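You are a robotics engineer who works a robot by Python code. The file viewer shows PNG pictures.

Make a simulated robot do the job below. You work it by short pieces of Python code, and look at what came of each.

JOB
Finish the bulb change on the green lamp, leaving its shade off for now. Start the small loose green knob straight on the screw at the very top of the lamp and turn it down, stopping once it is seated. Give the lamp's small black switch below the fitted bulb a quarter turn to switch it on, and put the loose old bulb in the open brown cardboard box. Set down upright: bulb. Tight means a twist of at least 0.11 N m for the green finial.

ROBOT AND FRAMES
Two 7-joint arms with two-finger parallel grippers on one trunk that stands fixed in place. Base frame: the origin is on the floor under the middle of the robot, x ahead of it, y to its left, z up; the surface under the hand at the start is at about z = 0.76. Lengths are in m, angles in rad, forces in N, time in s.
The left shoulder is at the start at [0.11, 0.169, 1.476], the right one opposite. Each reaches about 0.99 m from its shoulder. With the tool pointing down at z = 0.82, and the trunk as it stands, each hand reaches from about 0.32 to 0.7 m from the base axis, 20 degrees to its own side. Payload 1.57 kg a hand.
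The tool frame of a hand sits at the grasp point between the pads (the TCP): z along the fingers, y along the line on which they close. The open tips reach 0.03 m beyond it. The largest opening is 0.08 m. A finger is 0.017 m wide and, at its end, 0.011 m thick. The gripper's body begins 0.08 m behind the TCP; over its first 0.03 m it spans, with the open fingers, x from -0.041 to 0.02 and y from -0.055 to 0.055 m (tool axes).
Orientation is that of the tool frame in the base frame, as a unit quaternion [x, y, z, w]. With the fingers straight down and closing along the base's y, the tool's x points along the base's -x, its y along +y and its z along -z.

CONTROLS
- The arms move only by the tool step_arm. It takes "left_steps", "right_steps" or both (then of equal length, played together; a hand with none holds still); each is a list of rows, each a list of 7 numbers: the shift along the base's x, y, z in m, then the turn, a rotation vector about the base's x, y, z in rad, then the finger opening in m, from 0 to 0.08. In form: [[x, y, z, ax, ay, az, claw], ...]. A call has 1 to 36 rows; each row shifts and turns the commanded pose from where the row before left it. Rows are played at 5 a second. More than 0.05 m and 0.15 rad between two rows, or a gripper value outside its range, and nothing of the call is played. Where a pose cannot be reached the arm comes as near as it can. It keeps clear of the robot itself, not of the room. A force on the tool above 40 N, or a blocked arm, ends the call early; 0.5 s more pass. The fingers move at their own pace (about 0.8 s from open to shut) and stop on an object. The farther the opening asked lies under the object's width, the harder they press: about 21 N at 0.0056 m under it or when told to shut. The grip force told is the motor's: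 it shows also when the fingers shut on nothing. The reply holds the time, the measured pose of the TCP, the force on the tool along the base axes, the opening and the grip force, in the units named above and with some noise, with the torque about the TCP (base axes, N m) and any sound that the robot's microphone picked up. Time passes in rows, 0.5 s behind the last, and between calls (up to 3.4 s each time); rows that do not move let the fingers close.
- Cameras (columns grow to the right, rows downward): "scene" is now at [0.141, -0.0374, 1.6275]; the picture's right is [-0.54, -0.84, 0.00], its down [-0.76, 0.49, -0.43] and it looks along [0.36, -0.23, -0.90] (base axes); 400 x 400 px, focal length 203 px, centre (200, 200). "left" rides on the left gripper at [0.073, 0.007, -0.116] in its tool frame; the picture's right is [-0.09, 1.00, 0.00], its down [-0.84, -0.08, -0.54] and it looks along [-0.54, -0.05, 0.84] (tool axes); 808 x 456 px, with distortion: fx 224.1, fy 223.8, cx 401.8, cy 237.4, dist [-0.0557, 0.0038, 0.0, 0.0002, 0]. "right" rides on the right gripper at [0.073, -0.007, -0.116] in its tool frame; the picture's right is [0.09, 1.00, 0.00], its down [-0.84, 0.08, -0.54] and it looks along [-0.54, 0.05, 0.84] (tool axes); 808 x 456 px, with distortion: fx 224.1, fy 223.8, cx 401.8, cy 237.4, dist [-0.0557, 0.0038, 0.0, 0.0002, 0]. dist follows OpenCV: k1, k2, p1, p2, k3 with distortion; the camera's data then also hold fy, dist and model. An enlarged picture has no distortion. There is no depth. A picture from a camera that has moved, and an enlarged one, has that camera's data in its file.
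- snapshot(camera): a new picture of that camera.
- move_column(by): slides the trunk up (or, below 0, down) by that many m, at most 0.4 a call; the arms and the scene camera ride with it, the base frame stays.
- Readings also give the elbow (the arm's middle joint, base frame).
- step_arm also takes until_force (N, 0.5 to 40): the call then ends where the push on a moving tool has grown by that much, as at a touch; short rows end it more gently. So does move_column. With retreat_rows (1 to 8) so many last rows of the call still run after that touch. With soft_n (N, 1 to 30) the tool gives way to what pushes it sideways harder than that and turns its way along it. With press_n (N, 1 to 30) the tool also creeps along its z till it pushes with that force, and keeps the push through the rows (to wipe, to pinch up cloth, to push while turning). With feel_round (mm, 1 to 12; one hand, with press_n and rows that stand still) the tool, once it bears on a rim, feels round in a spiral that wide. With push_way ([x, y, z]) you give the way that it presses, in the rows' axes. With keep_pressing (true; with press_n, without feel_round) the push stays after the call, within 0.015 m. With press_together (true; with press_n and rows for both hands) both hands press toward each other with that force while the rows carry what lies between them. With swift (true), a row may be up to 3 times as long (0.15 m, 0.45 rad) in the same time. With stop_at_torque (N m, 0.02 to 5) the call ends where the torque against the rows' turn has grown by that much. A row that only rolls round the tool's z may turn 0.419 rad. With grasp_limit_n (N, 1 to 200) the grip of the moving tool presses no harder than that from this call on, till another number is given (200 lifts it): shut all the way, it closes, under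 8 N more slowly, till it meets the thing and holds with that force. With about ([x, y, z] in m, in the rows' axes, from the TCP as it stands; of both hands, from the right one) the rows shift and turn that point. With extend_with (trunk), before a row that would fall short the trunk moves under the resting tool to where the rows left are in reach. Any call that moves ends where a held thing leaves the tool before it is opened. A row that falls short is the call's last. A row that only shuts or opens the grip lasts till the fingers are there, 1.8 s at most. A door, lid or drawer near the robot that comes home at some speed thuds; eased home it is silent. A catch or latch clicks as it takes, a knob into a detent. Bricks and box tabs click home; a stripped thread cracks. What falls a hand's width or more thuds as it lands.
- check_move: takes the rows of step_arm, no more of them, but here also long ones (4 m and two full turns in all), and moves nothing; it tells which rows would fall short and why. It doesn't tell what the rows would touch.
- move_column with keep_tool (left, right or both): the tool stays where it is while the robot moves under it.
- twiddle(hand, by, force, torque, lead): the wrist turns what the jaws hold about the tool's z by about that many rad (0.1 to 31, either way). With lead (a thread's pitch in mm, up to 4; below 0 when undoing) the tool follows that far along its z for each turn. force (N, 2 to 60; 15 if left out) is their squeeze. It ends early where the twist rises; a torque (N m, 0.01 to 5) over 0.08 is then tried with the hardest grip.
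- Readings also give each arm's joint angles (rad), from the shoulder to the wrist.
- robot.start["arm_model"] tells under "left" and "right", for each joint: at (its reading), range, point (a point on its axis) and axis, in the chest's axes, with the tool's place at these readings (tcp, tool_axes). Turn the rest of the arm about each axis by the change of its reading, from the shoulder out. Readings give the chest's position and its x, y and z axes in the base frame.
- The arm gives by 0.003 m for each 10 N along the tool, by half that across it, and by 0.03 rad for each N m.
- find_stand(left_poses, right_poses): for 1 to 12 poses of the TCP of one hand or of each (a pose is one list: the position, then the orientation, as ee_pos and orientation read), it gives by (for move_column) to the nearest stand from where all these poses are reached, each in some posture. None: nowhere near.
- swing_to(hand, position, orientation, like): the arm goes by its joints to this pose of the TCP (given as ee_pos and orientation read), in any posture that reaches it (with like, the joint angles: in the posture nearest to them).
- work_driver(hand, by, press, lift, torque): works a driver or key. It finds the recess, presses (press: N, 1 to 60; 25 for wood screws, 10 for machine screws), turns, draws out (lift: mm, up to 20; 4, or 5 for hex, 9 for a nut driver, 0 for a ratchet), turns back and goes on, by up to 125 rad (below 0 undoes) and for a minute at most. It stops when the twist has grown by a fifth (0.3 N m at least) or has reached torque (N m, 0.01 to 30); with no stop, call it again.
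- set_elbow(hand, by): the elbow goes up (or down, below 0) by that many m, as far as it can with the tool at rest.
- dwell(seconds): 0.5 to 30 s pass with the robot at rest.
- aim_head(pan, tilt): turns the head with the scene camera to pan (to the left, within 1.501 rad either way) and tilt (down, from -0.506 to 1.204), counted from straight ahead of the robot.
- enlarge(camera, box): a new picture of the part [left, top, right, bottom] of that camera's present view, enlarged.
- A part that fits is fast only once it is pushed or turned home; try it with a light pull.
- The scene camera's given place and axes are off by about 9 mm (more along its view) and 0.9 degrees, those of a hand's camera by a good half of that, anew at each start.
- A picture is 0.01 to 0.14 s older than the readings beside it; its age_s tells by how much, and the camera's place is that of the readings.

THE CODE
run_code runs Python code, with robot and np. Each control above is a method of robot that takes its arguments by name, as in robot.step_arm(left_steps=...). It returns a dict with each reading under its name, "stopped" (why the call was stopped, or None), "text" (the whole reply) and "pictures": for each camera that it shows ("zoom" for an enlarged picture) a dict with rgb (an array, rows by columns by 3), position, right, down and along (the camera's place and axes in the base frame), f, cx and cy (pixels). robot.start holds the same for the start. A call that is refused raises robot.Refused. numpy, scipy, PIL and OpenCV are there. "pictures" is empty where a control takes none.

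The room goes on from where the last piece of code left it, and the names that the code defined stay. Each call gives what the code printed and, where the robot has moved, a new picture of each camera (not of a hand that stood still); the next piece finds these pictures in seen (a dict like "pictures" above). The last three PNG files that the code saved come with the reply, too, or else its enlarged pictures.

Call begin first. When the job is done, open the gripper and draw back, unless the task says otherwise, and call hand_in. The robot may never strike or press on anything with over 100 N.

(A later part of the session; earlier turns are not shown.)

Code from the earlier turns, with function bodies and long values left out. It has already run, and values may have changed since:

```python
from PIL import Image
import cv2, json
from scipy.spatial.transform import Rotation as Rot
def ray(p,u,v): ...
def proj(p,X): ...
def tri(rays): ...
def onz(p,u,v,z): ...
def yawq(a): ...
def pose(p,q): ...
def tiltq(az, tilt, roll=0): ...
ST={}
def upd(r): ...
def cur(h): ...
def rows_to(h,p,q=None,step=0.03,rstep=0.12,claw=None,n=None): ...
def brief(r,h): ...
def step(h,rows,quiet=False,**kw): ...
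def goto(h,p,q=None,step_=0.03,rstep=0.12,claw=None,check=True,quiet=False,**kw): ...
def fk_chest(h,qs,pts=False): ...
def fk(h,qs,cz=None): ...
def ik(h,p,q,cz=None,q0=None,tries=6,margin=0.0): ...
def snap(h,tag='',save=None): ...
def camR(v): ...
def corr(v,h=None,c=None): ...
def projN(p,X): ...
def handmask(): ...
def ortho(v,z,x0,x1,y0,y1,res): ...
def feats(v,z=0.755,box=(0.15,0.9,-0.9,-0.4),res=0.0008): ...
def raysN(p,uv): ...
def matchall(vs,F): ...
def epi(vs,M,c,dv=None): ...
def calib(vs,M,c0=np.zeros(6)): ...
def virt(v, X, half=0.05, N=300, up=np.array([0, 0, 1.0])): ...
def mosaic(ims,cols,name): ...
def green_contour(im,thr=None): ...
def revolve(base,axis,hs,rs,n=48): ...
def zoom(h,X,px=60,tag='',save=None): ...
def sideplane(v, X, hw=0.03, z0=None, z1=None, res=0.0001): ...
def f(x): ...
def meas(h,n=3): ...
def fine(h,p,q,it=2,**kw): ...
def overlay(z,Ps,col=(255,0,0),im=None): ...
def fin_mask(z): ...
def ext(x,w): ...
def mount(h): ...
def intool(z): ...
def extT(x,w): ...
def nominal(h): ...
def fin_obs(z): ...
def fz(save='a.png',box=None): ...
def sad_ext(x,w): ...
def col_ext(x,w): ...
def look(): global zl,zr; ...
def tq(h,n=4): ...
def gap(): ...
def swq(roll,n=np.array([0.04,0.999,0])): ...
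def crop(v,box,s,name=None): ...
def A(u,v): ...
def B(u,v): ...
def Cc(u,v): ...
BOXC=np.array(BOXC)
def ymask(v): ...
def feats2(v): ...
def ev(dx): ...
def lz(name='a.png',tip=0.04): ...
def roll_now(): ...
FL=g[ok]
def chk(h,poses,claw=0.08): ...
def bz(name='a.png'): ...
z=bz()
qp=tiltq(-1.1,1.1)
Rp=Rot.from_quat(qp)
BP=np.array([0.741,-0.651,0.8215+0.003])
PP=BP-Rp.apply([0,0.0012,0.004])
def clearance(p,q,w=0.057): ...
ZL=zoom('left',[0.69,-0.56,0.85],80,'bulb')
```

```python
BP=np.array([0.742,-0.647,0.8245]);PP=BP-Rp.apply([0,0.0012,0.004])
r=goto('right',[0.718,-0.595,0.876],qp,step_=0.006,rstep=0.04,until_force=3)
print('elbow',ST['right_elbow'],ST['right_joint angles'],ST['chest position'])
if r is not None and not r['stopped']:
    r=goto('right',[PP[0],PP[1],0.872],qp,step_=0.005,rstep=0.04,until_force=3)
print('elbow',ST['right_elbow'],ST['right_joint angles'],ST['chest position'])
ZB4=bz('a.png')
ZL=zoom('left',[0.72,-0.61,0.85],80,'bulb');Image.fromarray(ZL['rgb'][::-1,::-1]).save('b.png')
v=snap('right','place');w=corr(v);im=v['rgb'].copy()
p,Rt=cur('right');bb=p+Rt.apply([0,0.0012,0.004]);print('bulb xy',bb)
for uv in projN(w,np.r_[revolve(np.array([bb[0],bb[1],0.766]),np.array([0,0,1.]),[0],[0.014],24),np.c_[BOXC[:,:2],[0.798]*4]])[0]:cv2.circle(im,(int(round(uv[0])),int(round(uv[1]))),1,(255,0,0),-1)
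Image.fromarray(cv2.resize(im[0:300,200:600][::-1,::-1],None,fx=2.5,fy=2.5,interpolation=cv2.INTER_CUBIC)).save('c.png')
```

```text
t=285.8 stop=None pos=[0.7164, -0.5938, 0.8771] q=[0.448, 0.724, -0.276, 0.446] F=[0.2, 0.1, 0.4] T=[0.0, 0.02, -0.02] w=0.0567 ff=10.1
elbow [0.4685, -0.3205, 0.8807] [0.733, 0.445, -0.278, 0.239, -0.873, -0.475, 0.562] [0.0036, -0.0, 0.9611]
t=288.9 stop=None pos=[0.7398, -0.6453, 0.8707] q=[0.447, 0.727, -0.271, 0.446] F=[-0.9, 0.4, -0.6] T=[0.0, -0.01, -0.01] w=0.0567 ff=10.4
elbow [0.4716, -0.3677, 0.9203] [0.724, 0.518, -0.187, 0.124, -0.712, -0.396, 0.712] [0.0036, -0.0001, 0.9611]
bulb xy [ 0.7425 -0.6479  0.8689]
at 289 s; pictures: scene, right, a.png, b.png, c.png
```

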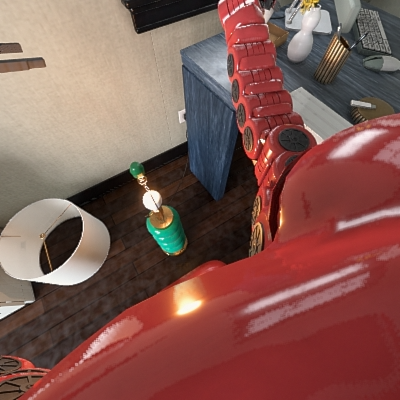

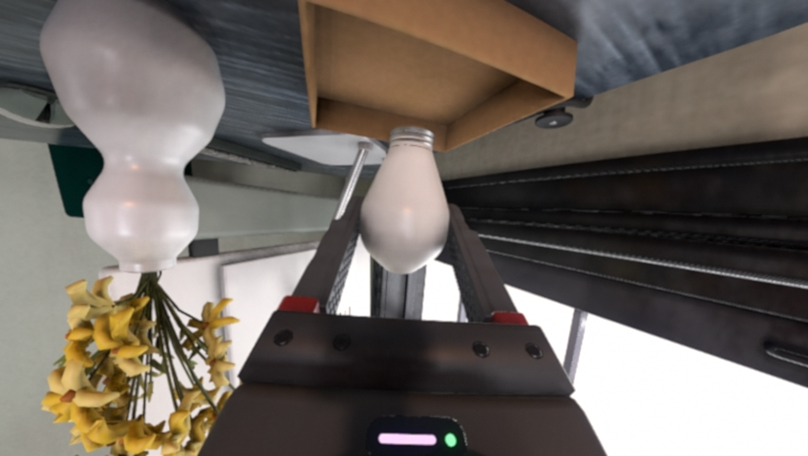

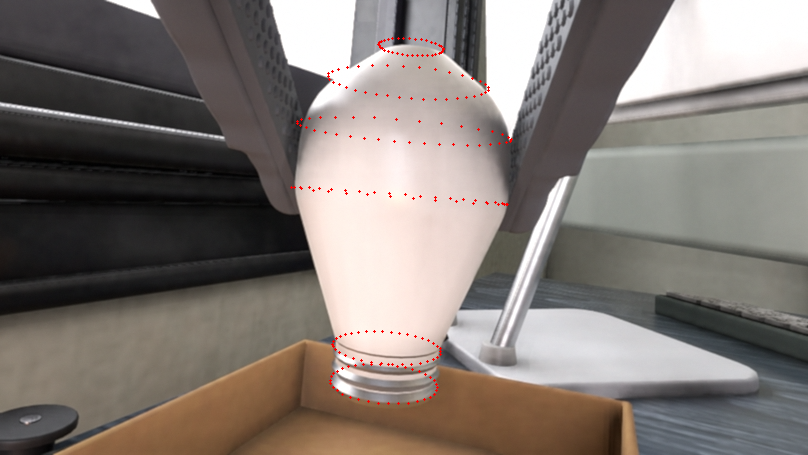

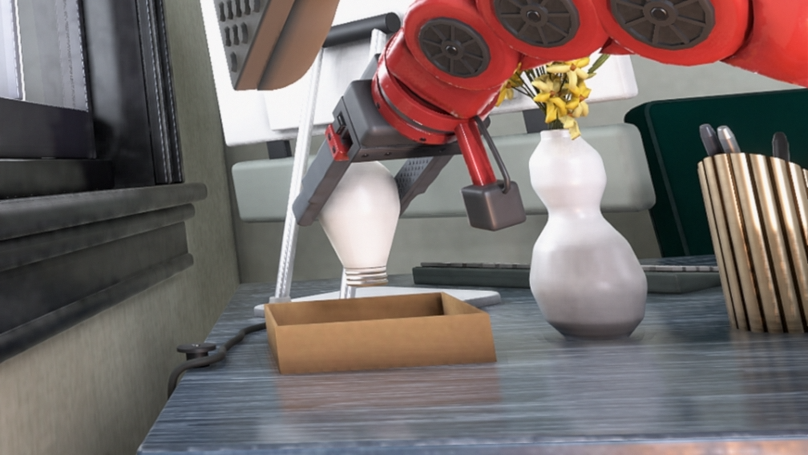

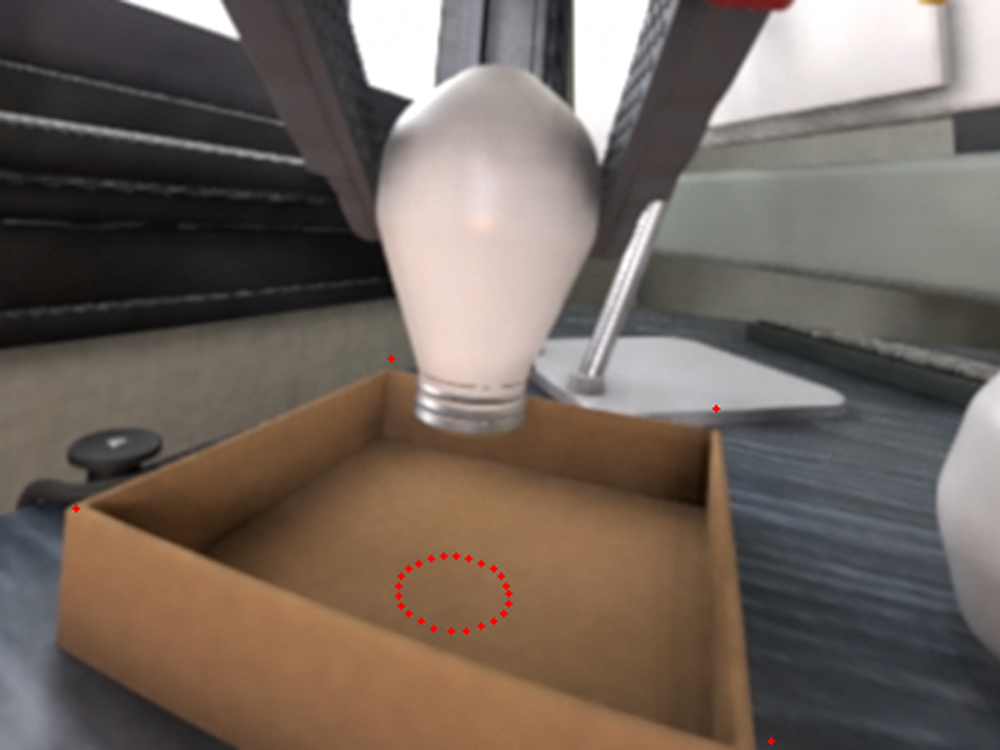

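```python
r=goto('right',[PP[0],PP[1],0.834],qp,step_=0.004,until_force=2.5)
print('elbow',ST['right_elbow'],ST['right_joint angles'],ST['chest position'])
ZB5=bz('a.png');tq('right',3)
if r is not None and not r['stopped']:
    r=step('right',[[0,0,-0.0007,0,0,0,0.0]]*18,until_force=1.8)
    print(r['text'].split('head pan')[1].split('\n',1)[1:]);tq('right',4)
ZB6=bz('b.png')
ZL=zoom('left',[0.72,-0.61,0.83],67,'bulb');Image.fromarray(ZL['rgb'][::-1,::-1]).save('c.png')
```

```text
t=292.3 stop=None pos=[0.7407, -0.6448, 0.8342] q=[0.446, 0.727, -0.275, 0.445] F=[0.5, 0.0, -0.1] T=[0.01, 0.03, -0.01] w=0.0567 ff=10.7
elbow [0.4698, -0.3645, 0.8933] [0.737, 0.487, -0.201, 0.129, -0.773, -0.38, 0.749] [0.0033, -0.0005, 0.9657]
F [ 0.0667  0.4    -0.7   ] T [-0.0167 -0.0167  0.0067] pos [0.7407, -0.6447, 0.8342] j7 0.749
t=296.9 stop=stopped in row 13 (right hand): the force on the tool changed by as much as was asked; the commanded pose now lies on the row's line, as far along as the tool got pos=[0.7385, -0.6431, 0.8275] q=[0.445, 0.727, -0.275, 0.445] F=[0.4, -0.4, 2.1] T=[-0.03, 0.02, 0.01] w=0.0567 ff=9.8
["stopped in row 13 (right hand): the force on the tool changed by as much as was asked; the commanded pose now lies on the row's line, as far along as the tool got"]
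F [-0.05  -0.375  2.3  ] T [-0.04    0.0225 -0.005 ] pos [0.7385, -0.6429, 0.8275] j7 0.742
at 299 s; pictures: scene, right, a.png, b.png, c.png
```

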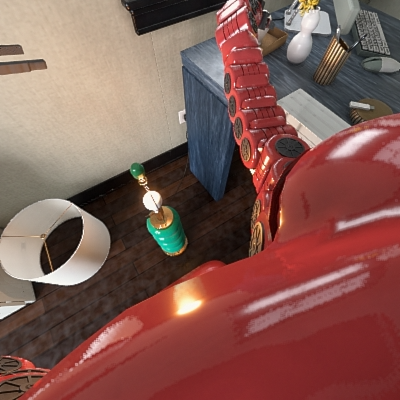

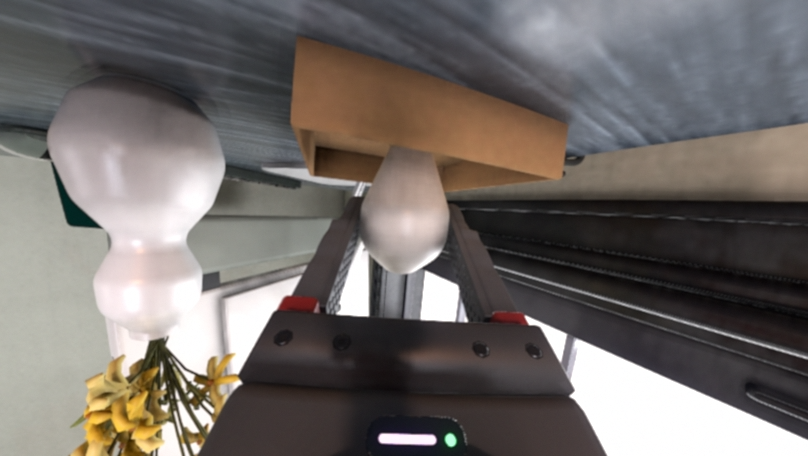

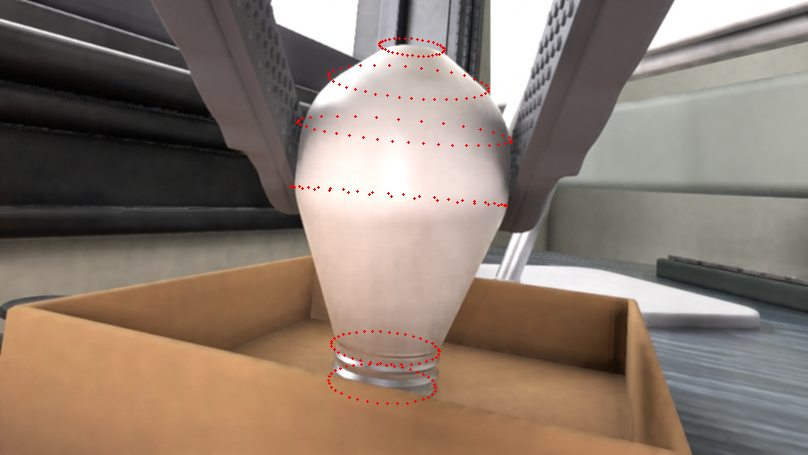

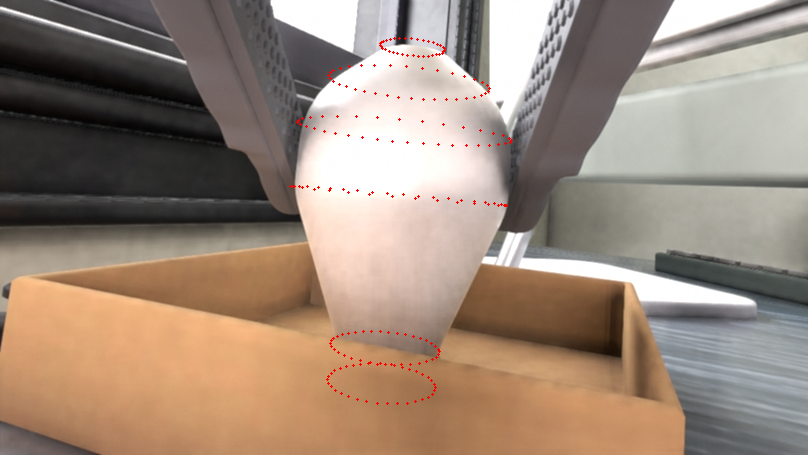

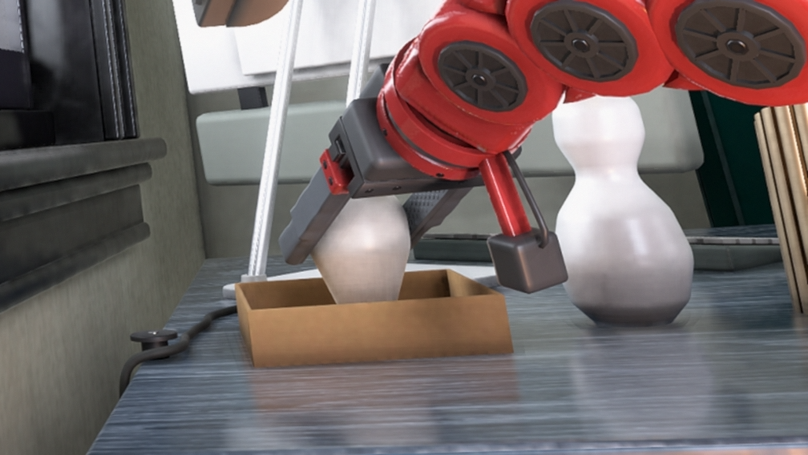

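```python
r=step('right',[[0,0,0.0004,0,0,0,0.0],[0,0,0,0,0,0,0]]);tq('right',3)
r=step('right',[[0,0,0,0,0,0,0.061]]*4);print(r['text'].split('head pan')[1].split('\n',1)[1:])
ZB7=bz('a.png')
r=step('right',[[0,0,0,0,0,0,0.066],[0,0,0,0,0,0,0.072],[0,0,0,0,0,0,0.078],[0,0,0,0,0,0,0.078]]);print(r['text'].split('head pan')[1].split('\n',1)[1:])
robot.dwell(seconds=1.5)
ZB8=bz('b.png')
ZL=zoom('left',[0.72,-0.61,0.83],67,'bulb');Image.fromarray(ZL['rgb'][::-1,::-1]).save('c.png')
```

```text
t=299.7 stop=None pos=[0.7389, -0.6436, 0.8276] q=[0.446, 0.728, -0.274, 0.444] F=[0.1, 0.8, 0.4] T=[0.01, -0.01, 0.01] w=0.0567 ff=10.1
F [-0.2    -0.3333 -0.5667] T [0.     0.0033 0.01  ] pos [0.739, -0.6436, 0.8278] j7 0.744
t=302.3 stop=None pos=[0.7403, -0.6461, 0.8289] q=[0.446, 0.727, -0.275, 0.444] F=[0.3, -0.7, 0.2] T=[0.0, -0.01, -0.03] w=0.0605 ff=0.1
[]
t=303.5 stop=None pos=[0.74, -0.6454, 0.8274] q=[0.445, 0.729, -0.274, 0.443] F=[-0.1, 0.8, 0.1] T=[0.01, 0.05, 0.0] w=0.0775 ff=0.1
[]
at 305 s; pictures: scene, right, a.png, b.png, c.png
```

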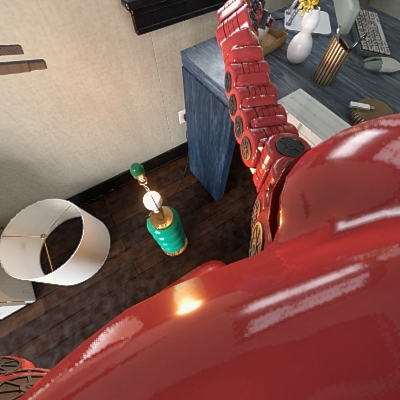

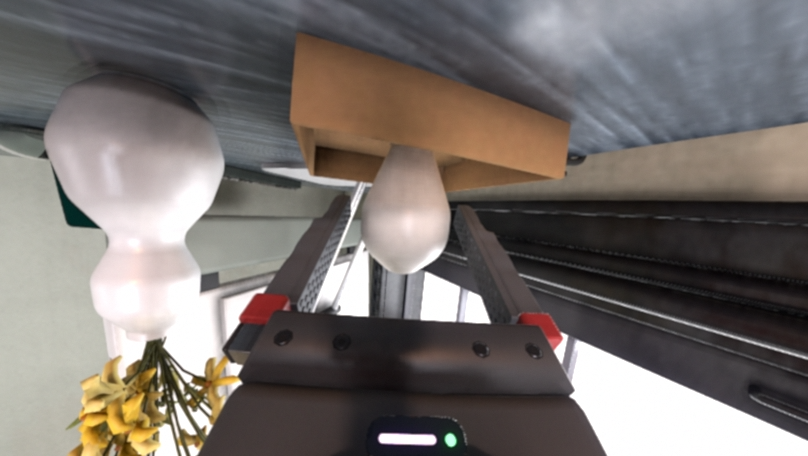

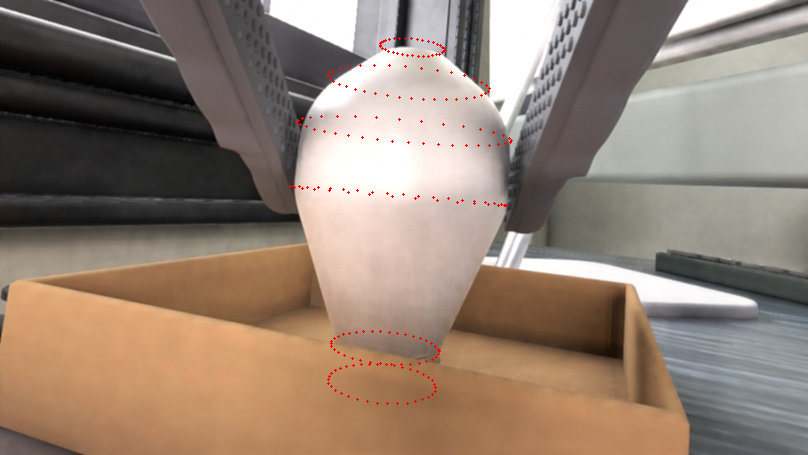

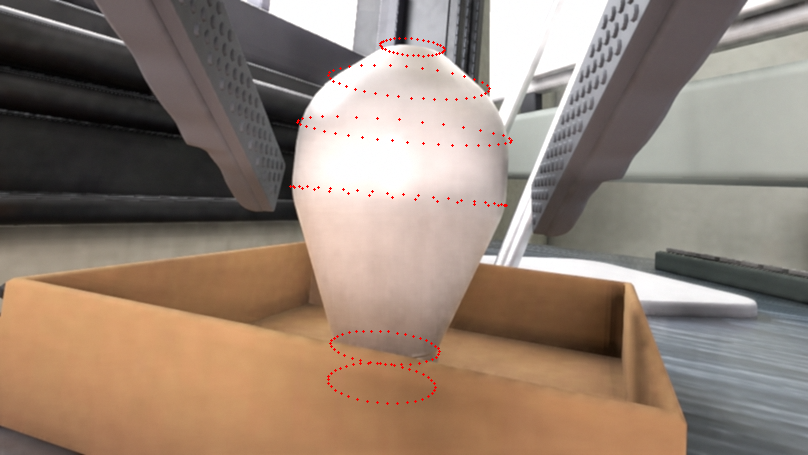

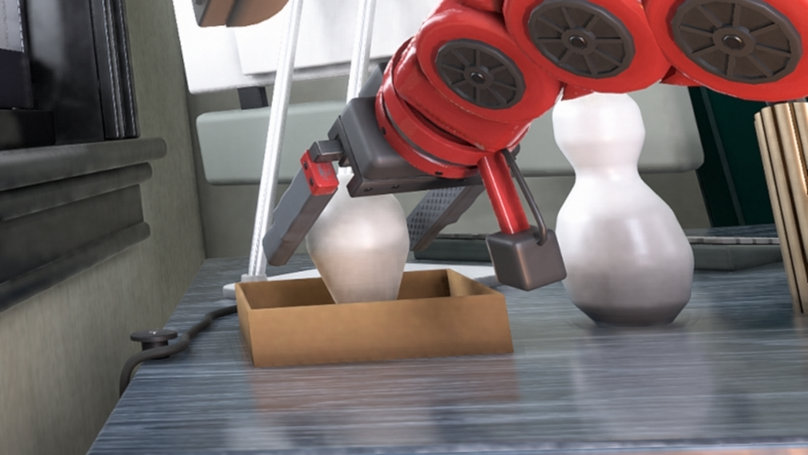

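```python
zt=Rp.apply([0,0,1.]);d=-zt*0.006+np.array([0,0,0.0008])
r=step('right',[[*d,0,0,0,0.078]]*15,until_force=3)
print('elbow',ST['right_elbow'],ST['right_joint angles'],ST['chest position'])
r=goto('right',[0.69,-0.54,0.93],tiltq(-1.0,1.0),step_=0.01,claw=0.08,until_force=4)
print('elbow',ST['right_elbow'],ST['right_joint angles'],ST['chest position'])
z=zoom('right',[0.742,-0.647,0.81],130,'done');Image.fromarray(z['rgb'][::-1,::-1]).save('a.png')
ZL=zoom('left',[0.72,-0.61,0.83],67,'bulb');Image.fromarray(ZL['rgb'][::-1,::-1]).save('c.png')
```

```text
t=309.4 stop=None pos=[0.7033, -0.5719, 0.8798] q=[0.445, 0.728, -0.274, 0.443] F=[-0.6, 0.1, -0.2] T=[0.0, 0.0, 0.01] w=0.0775 ff=0.0
elbow [0.471, -0.302, 0.8763] [0.7, 0.417, -0.3, 0.284, -0.944, -0.499, 0.475] [0.0032, -0.0002, 0.9657]
t=312.4 stop=None pos=[0.691, -0.5401, 0.93] q=[0.419, 0.77, -0.23, 0.422] F=[0.1, 0.0, 0.0] T=[-0.01, 0.0, 0.02] w=0.0775 ff=0.0
elbow [0.4599, -0.2985, 0.9193] [0.752, 0.456, -0.351, 0.312, -0.855, -0.578, 0.316] [0.0031, -0.0002, 0.9657]
at 312 s; pictures: scene, right, a.png, c.png
```

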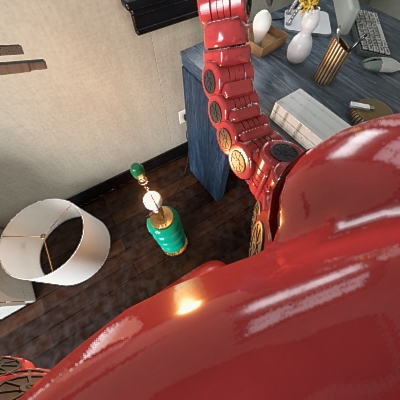

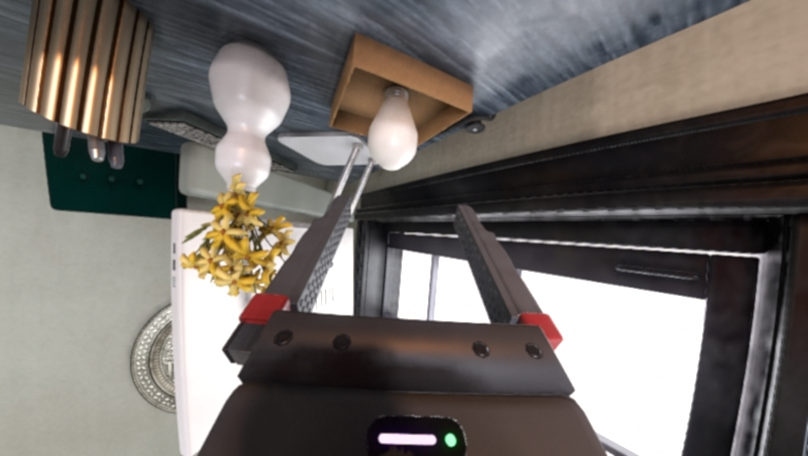

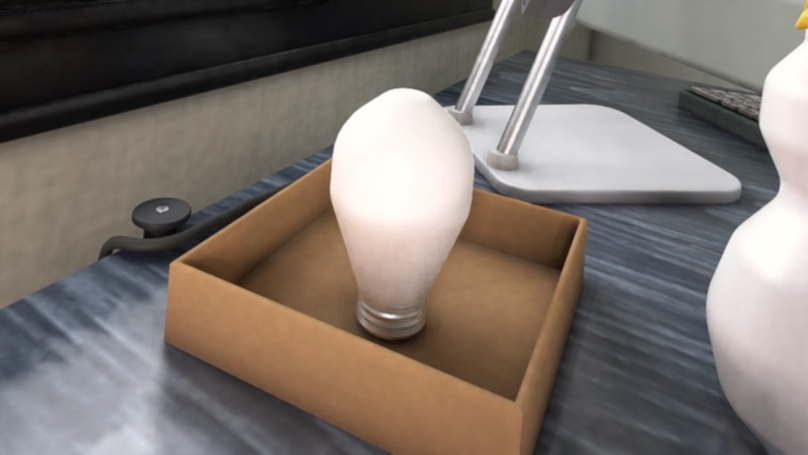

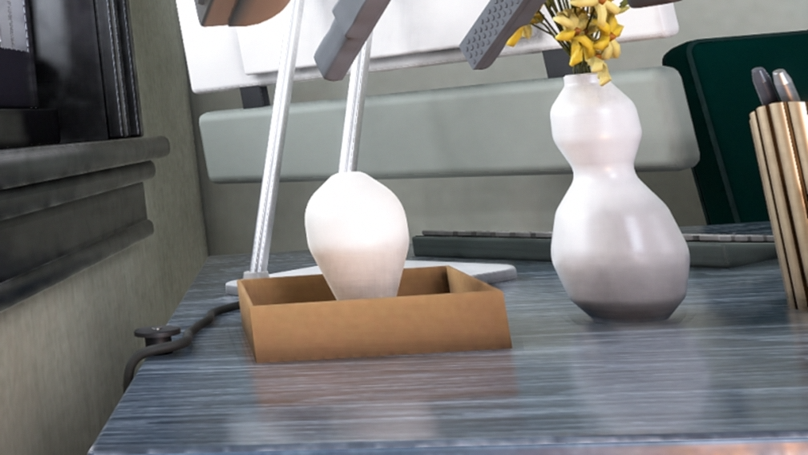

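```python
r=goto('right',[0.66,-0.46,0.97],tiltq(-0.75,1.05),step_=0.015,claw=0.08,until_force=4)
print('elbow',ST['right_elbow'])
r=upd(robot.move_column(by=0.2));print(r['stopped'],ST['chest position'],ST['right_ee_pos'],ST['left_ee_pos'])
r=upd(robot.dwell(seconds=3));print(r['text'].split('head pan')[1])
sc=robot.snapshot(camera='scene')['pictures']['scene']
for n,X,hw in [('a',[0.462,-0.055,0.6],45),('b',[0.742,-0.647,0.8],35)]:
    u,v_=projN(sc,np.array(X))[0];u=float(np.clip(u,hw,400-hw));v_=float(np.clip(v_,hw,400-hw))
    Image.fromarray(robot.enlarge(camera='scene',box=[int(u-hw),int(v_-hw),int(u+hw),int(v_+hw)])['pictures']['zoom']['rgb']).save(n+'.png')
```

```text
t=317.0 stop=None pos=[0.66, -0.4608, 0.9708] q=[0.321, 0.805, -0.183, 0.465] F=[-0.1, -0.6, 0.0] T=[-0.02, 0.0, 0.01] w=0.0775 ff=0.1
elbow [0.4388, -0.2324, 0.9341]
None [0.0031, -0.0001, 1.1636] [0.662, -0.4604, 1.1699] [0.7624, 0.0508, 1.1195]
, tilt: [-0.571, 1.127]
at 323 s; pictures: scene, right, left, a.png, b.png
```

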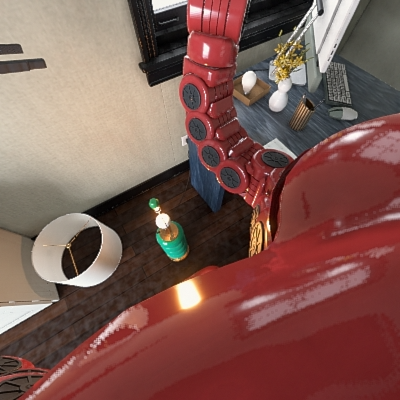

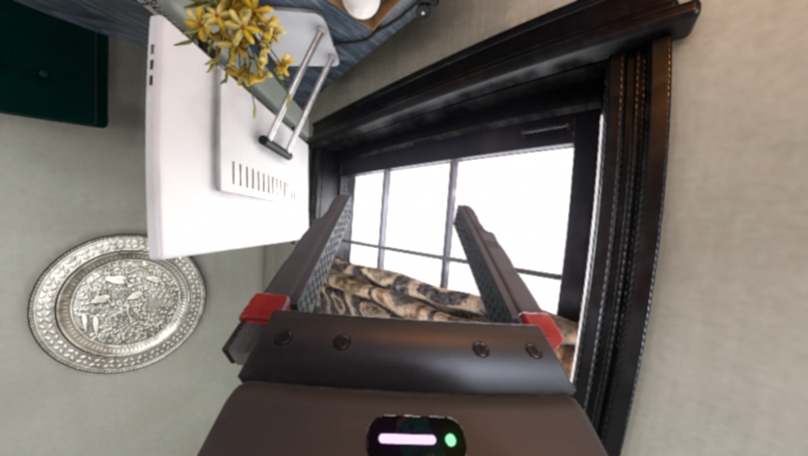

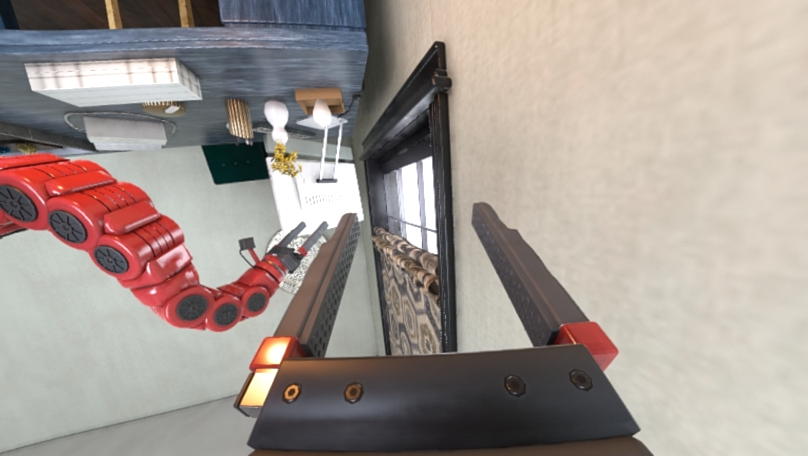

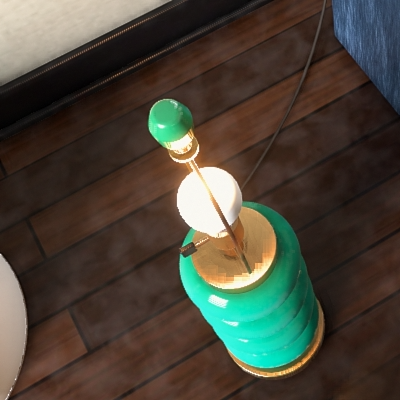

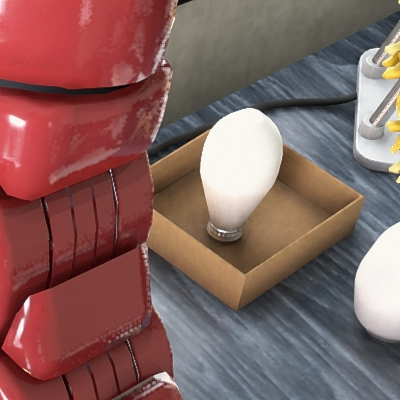

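Request:
hand_in()

```text
Handed in.
```

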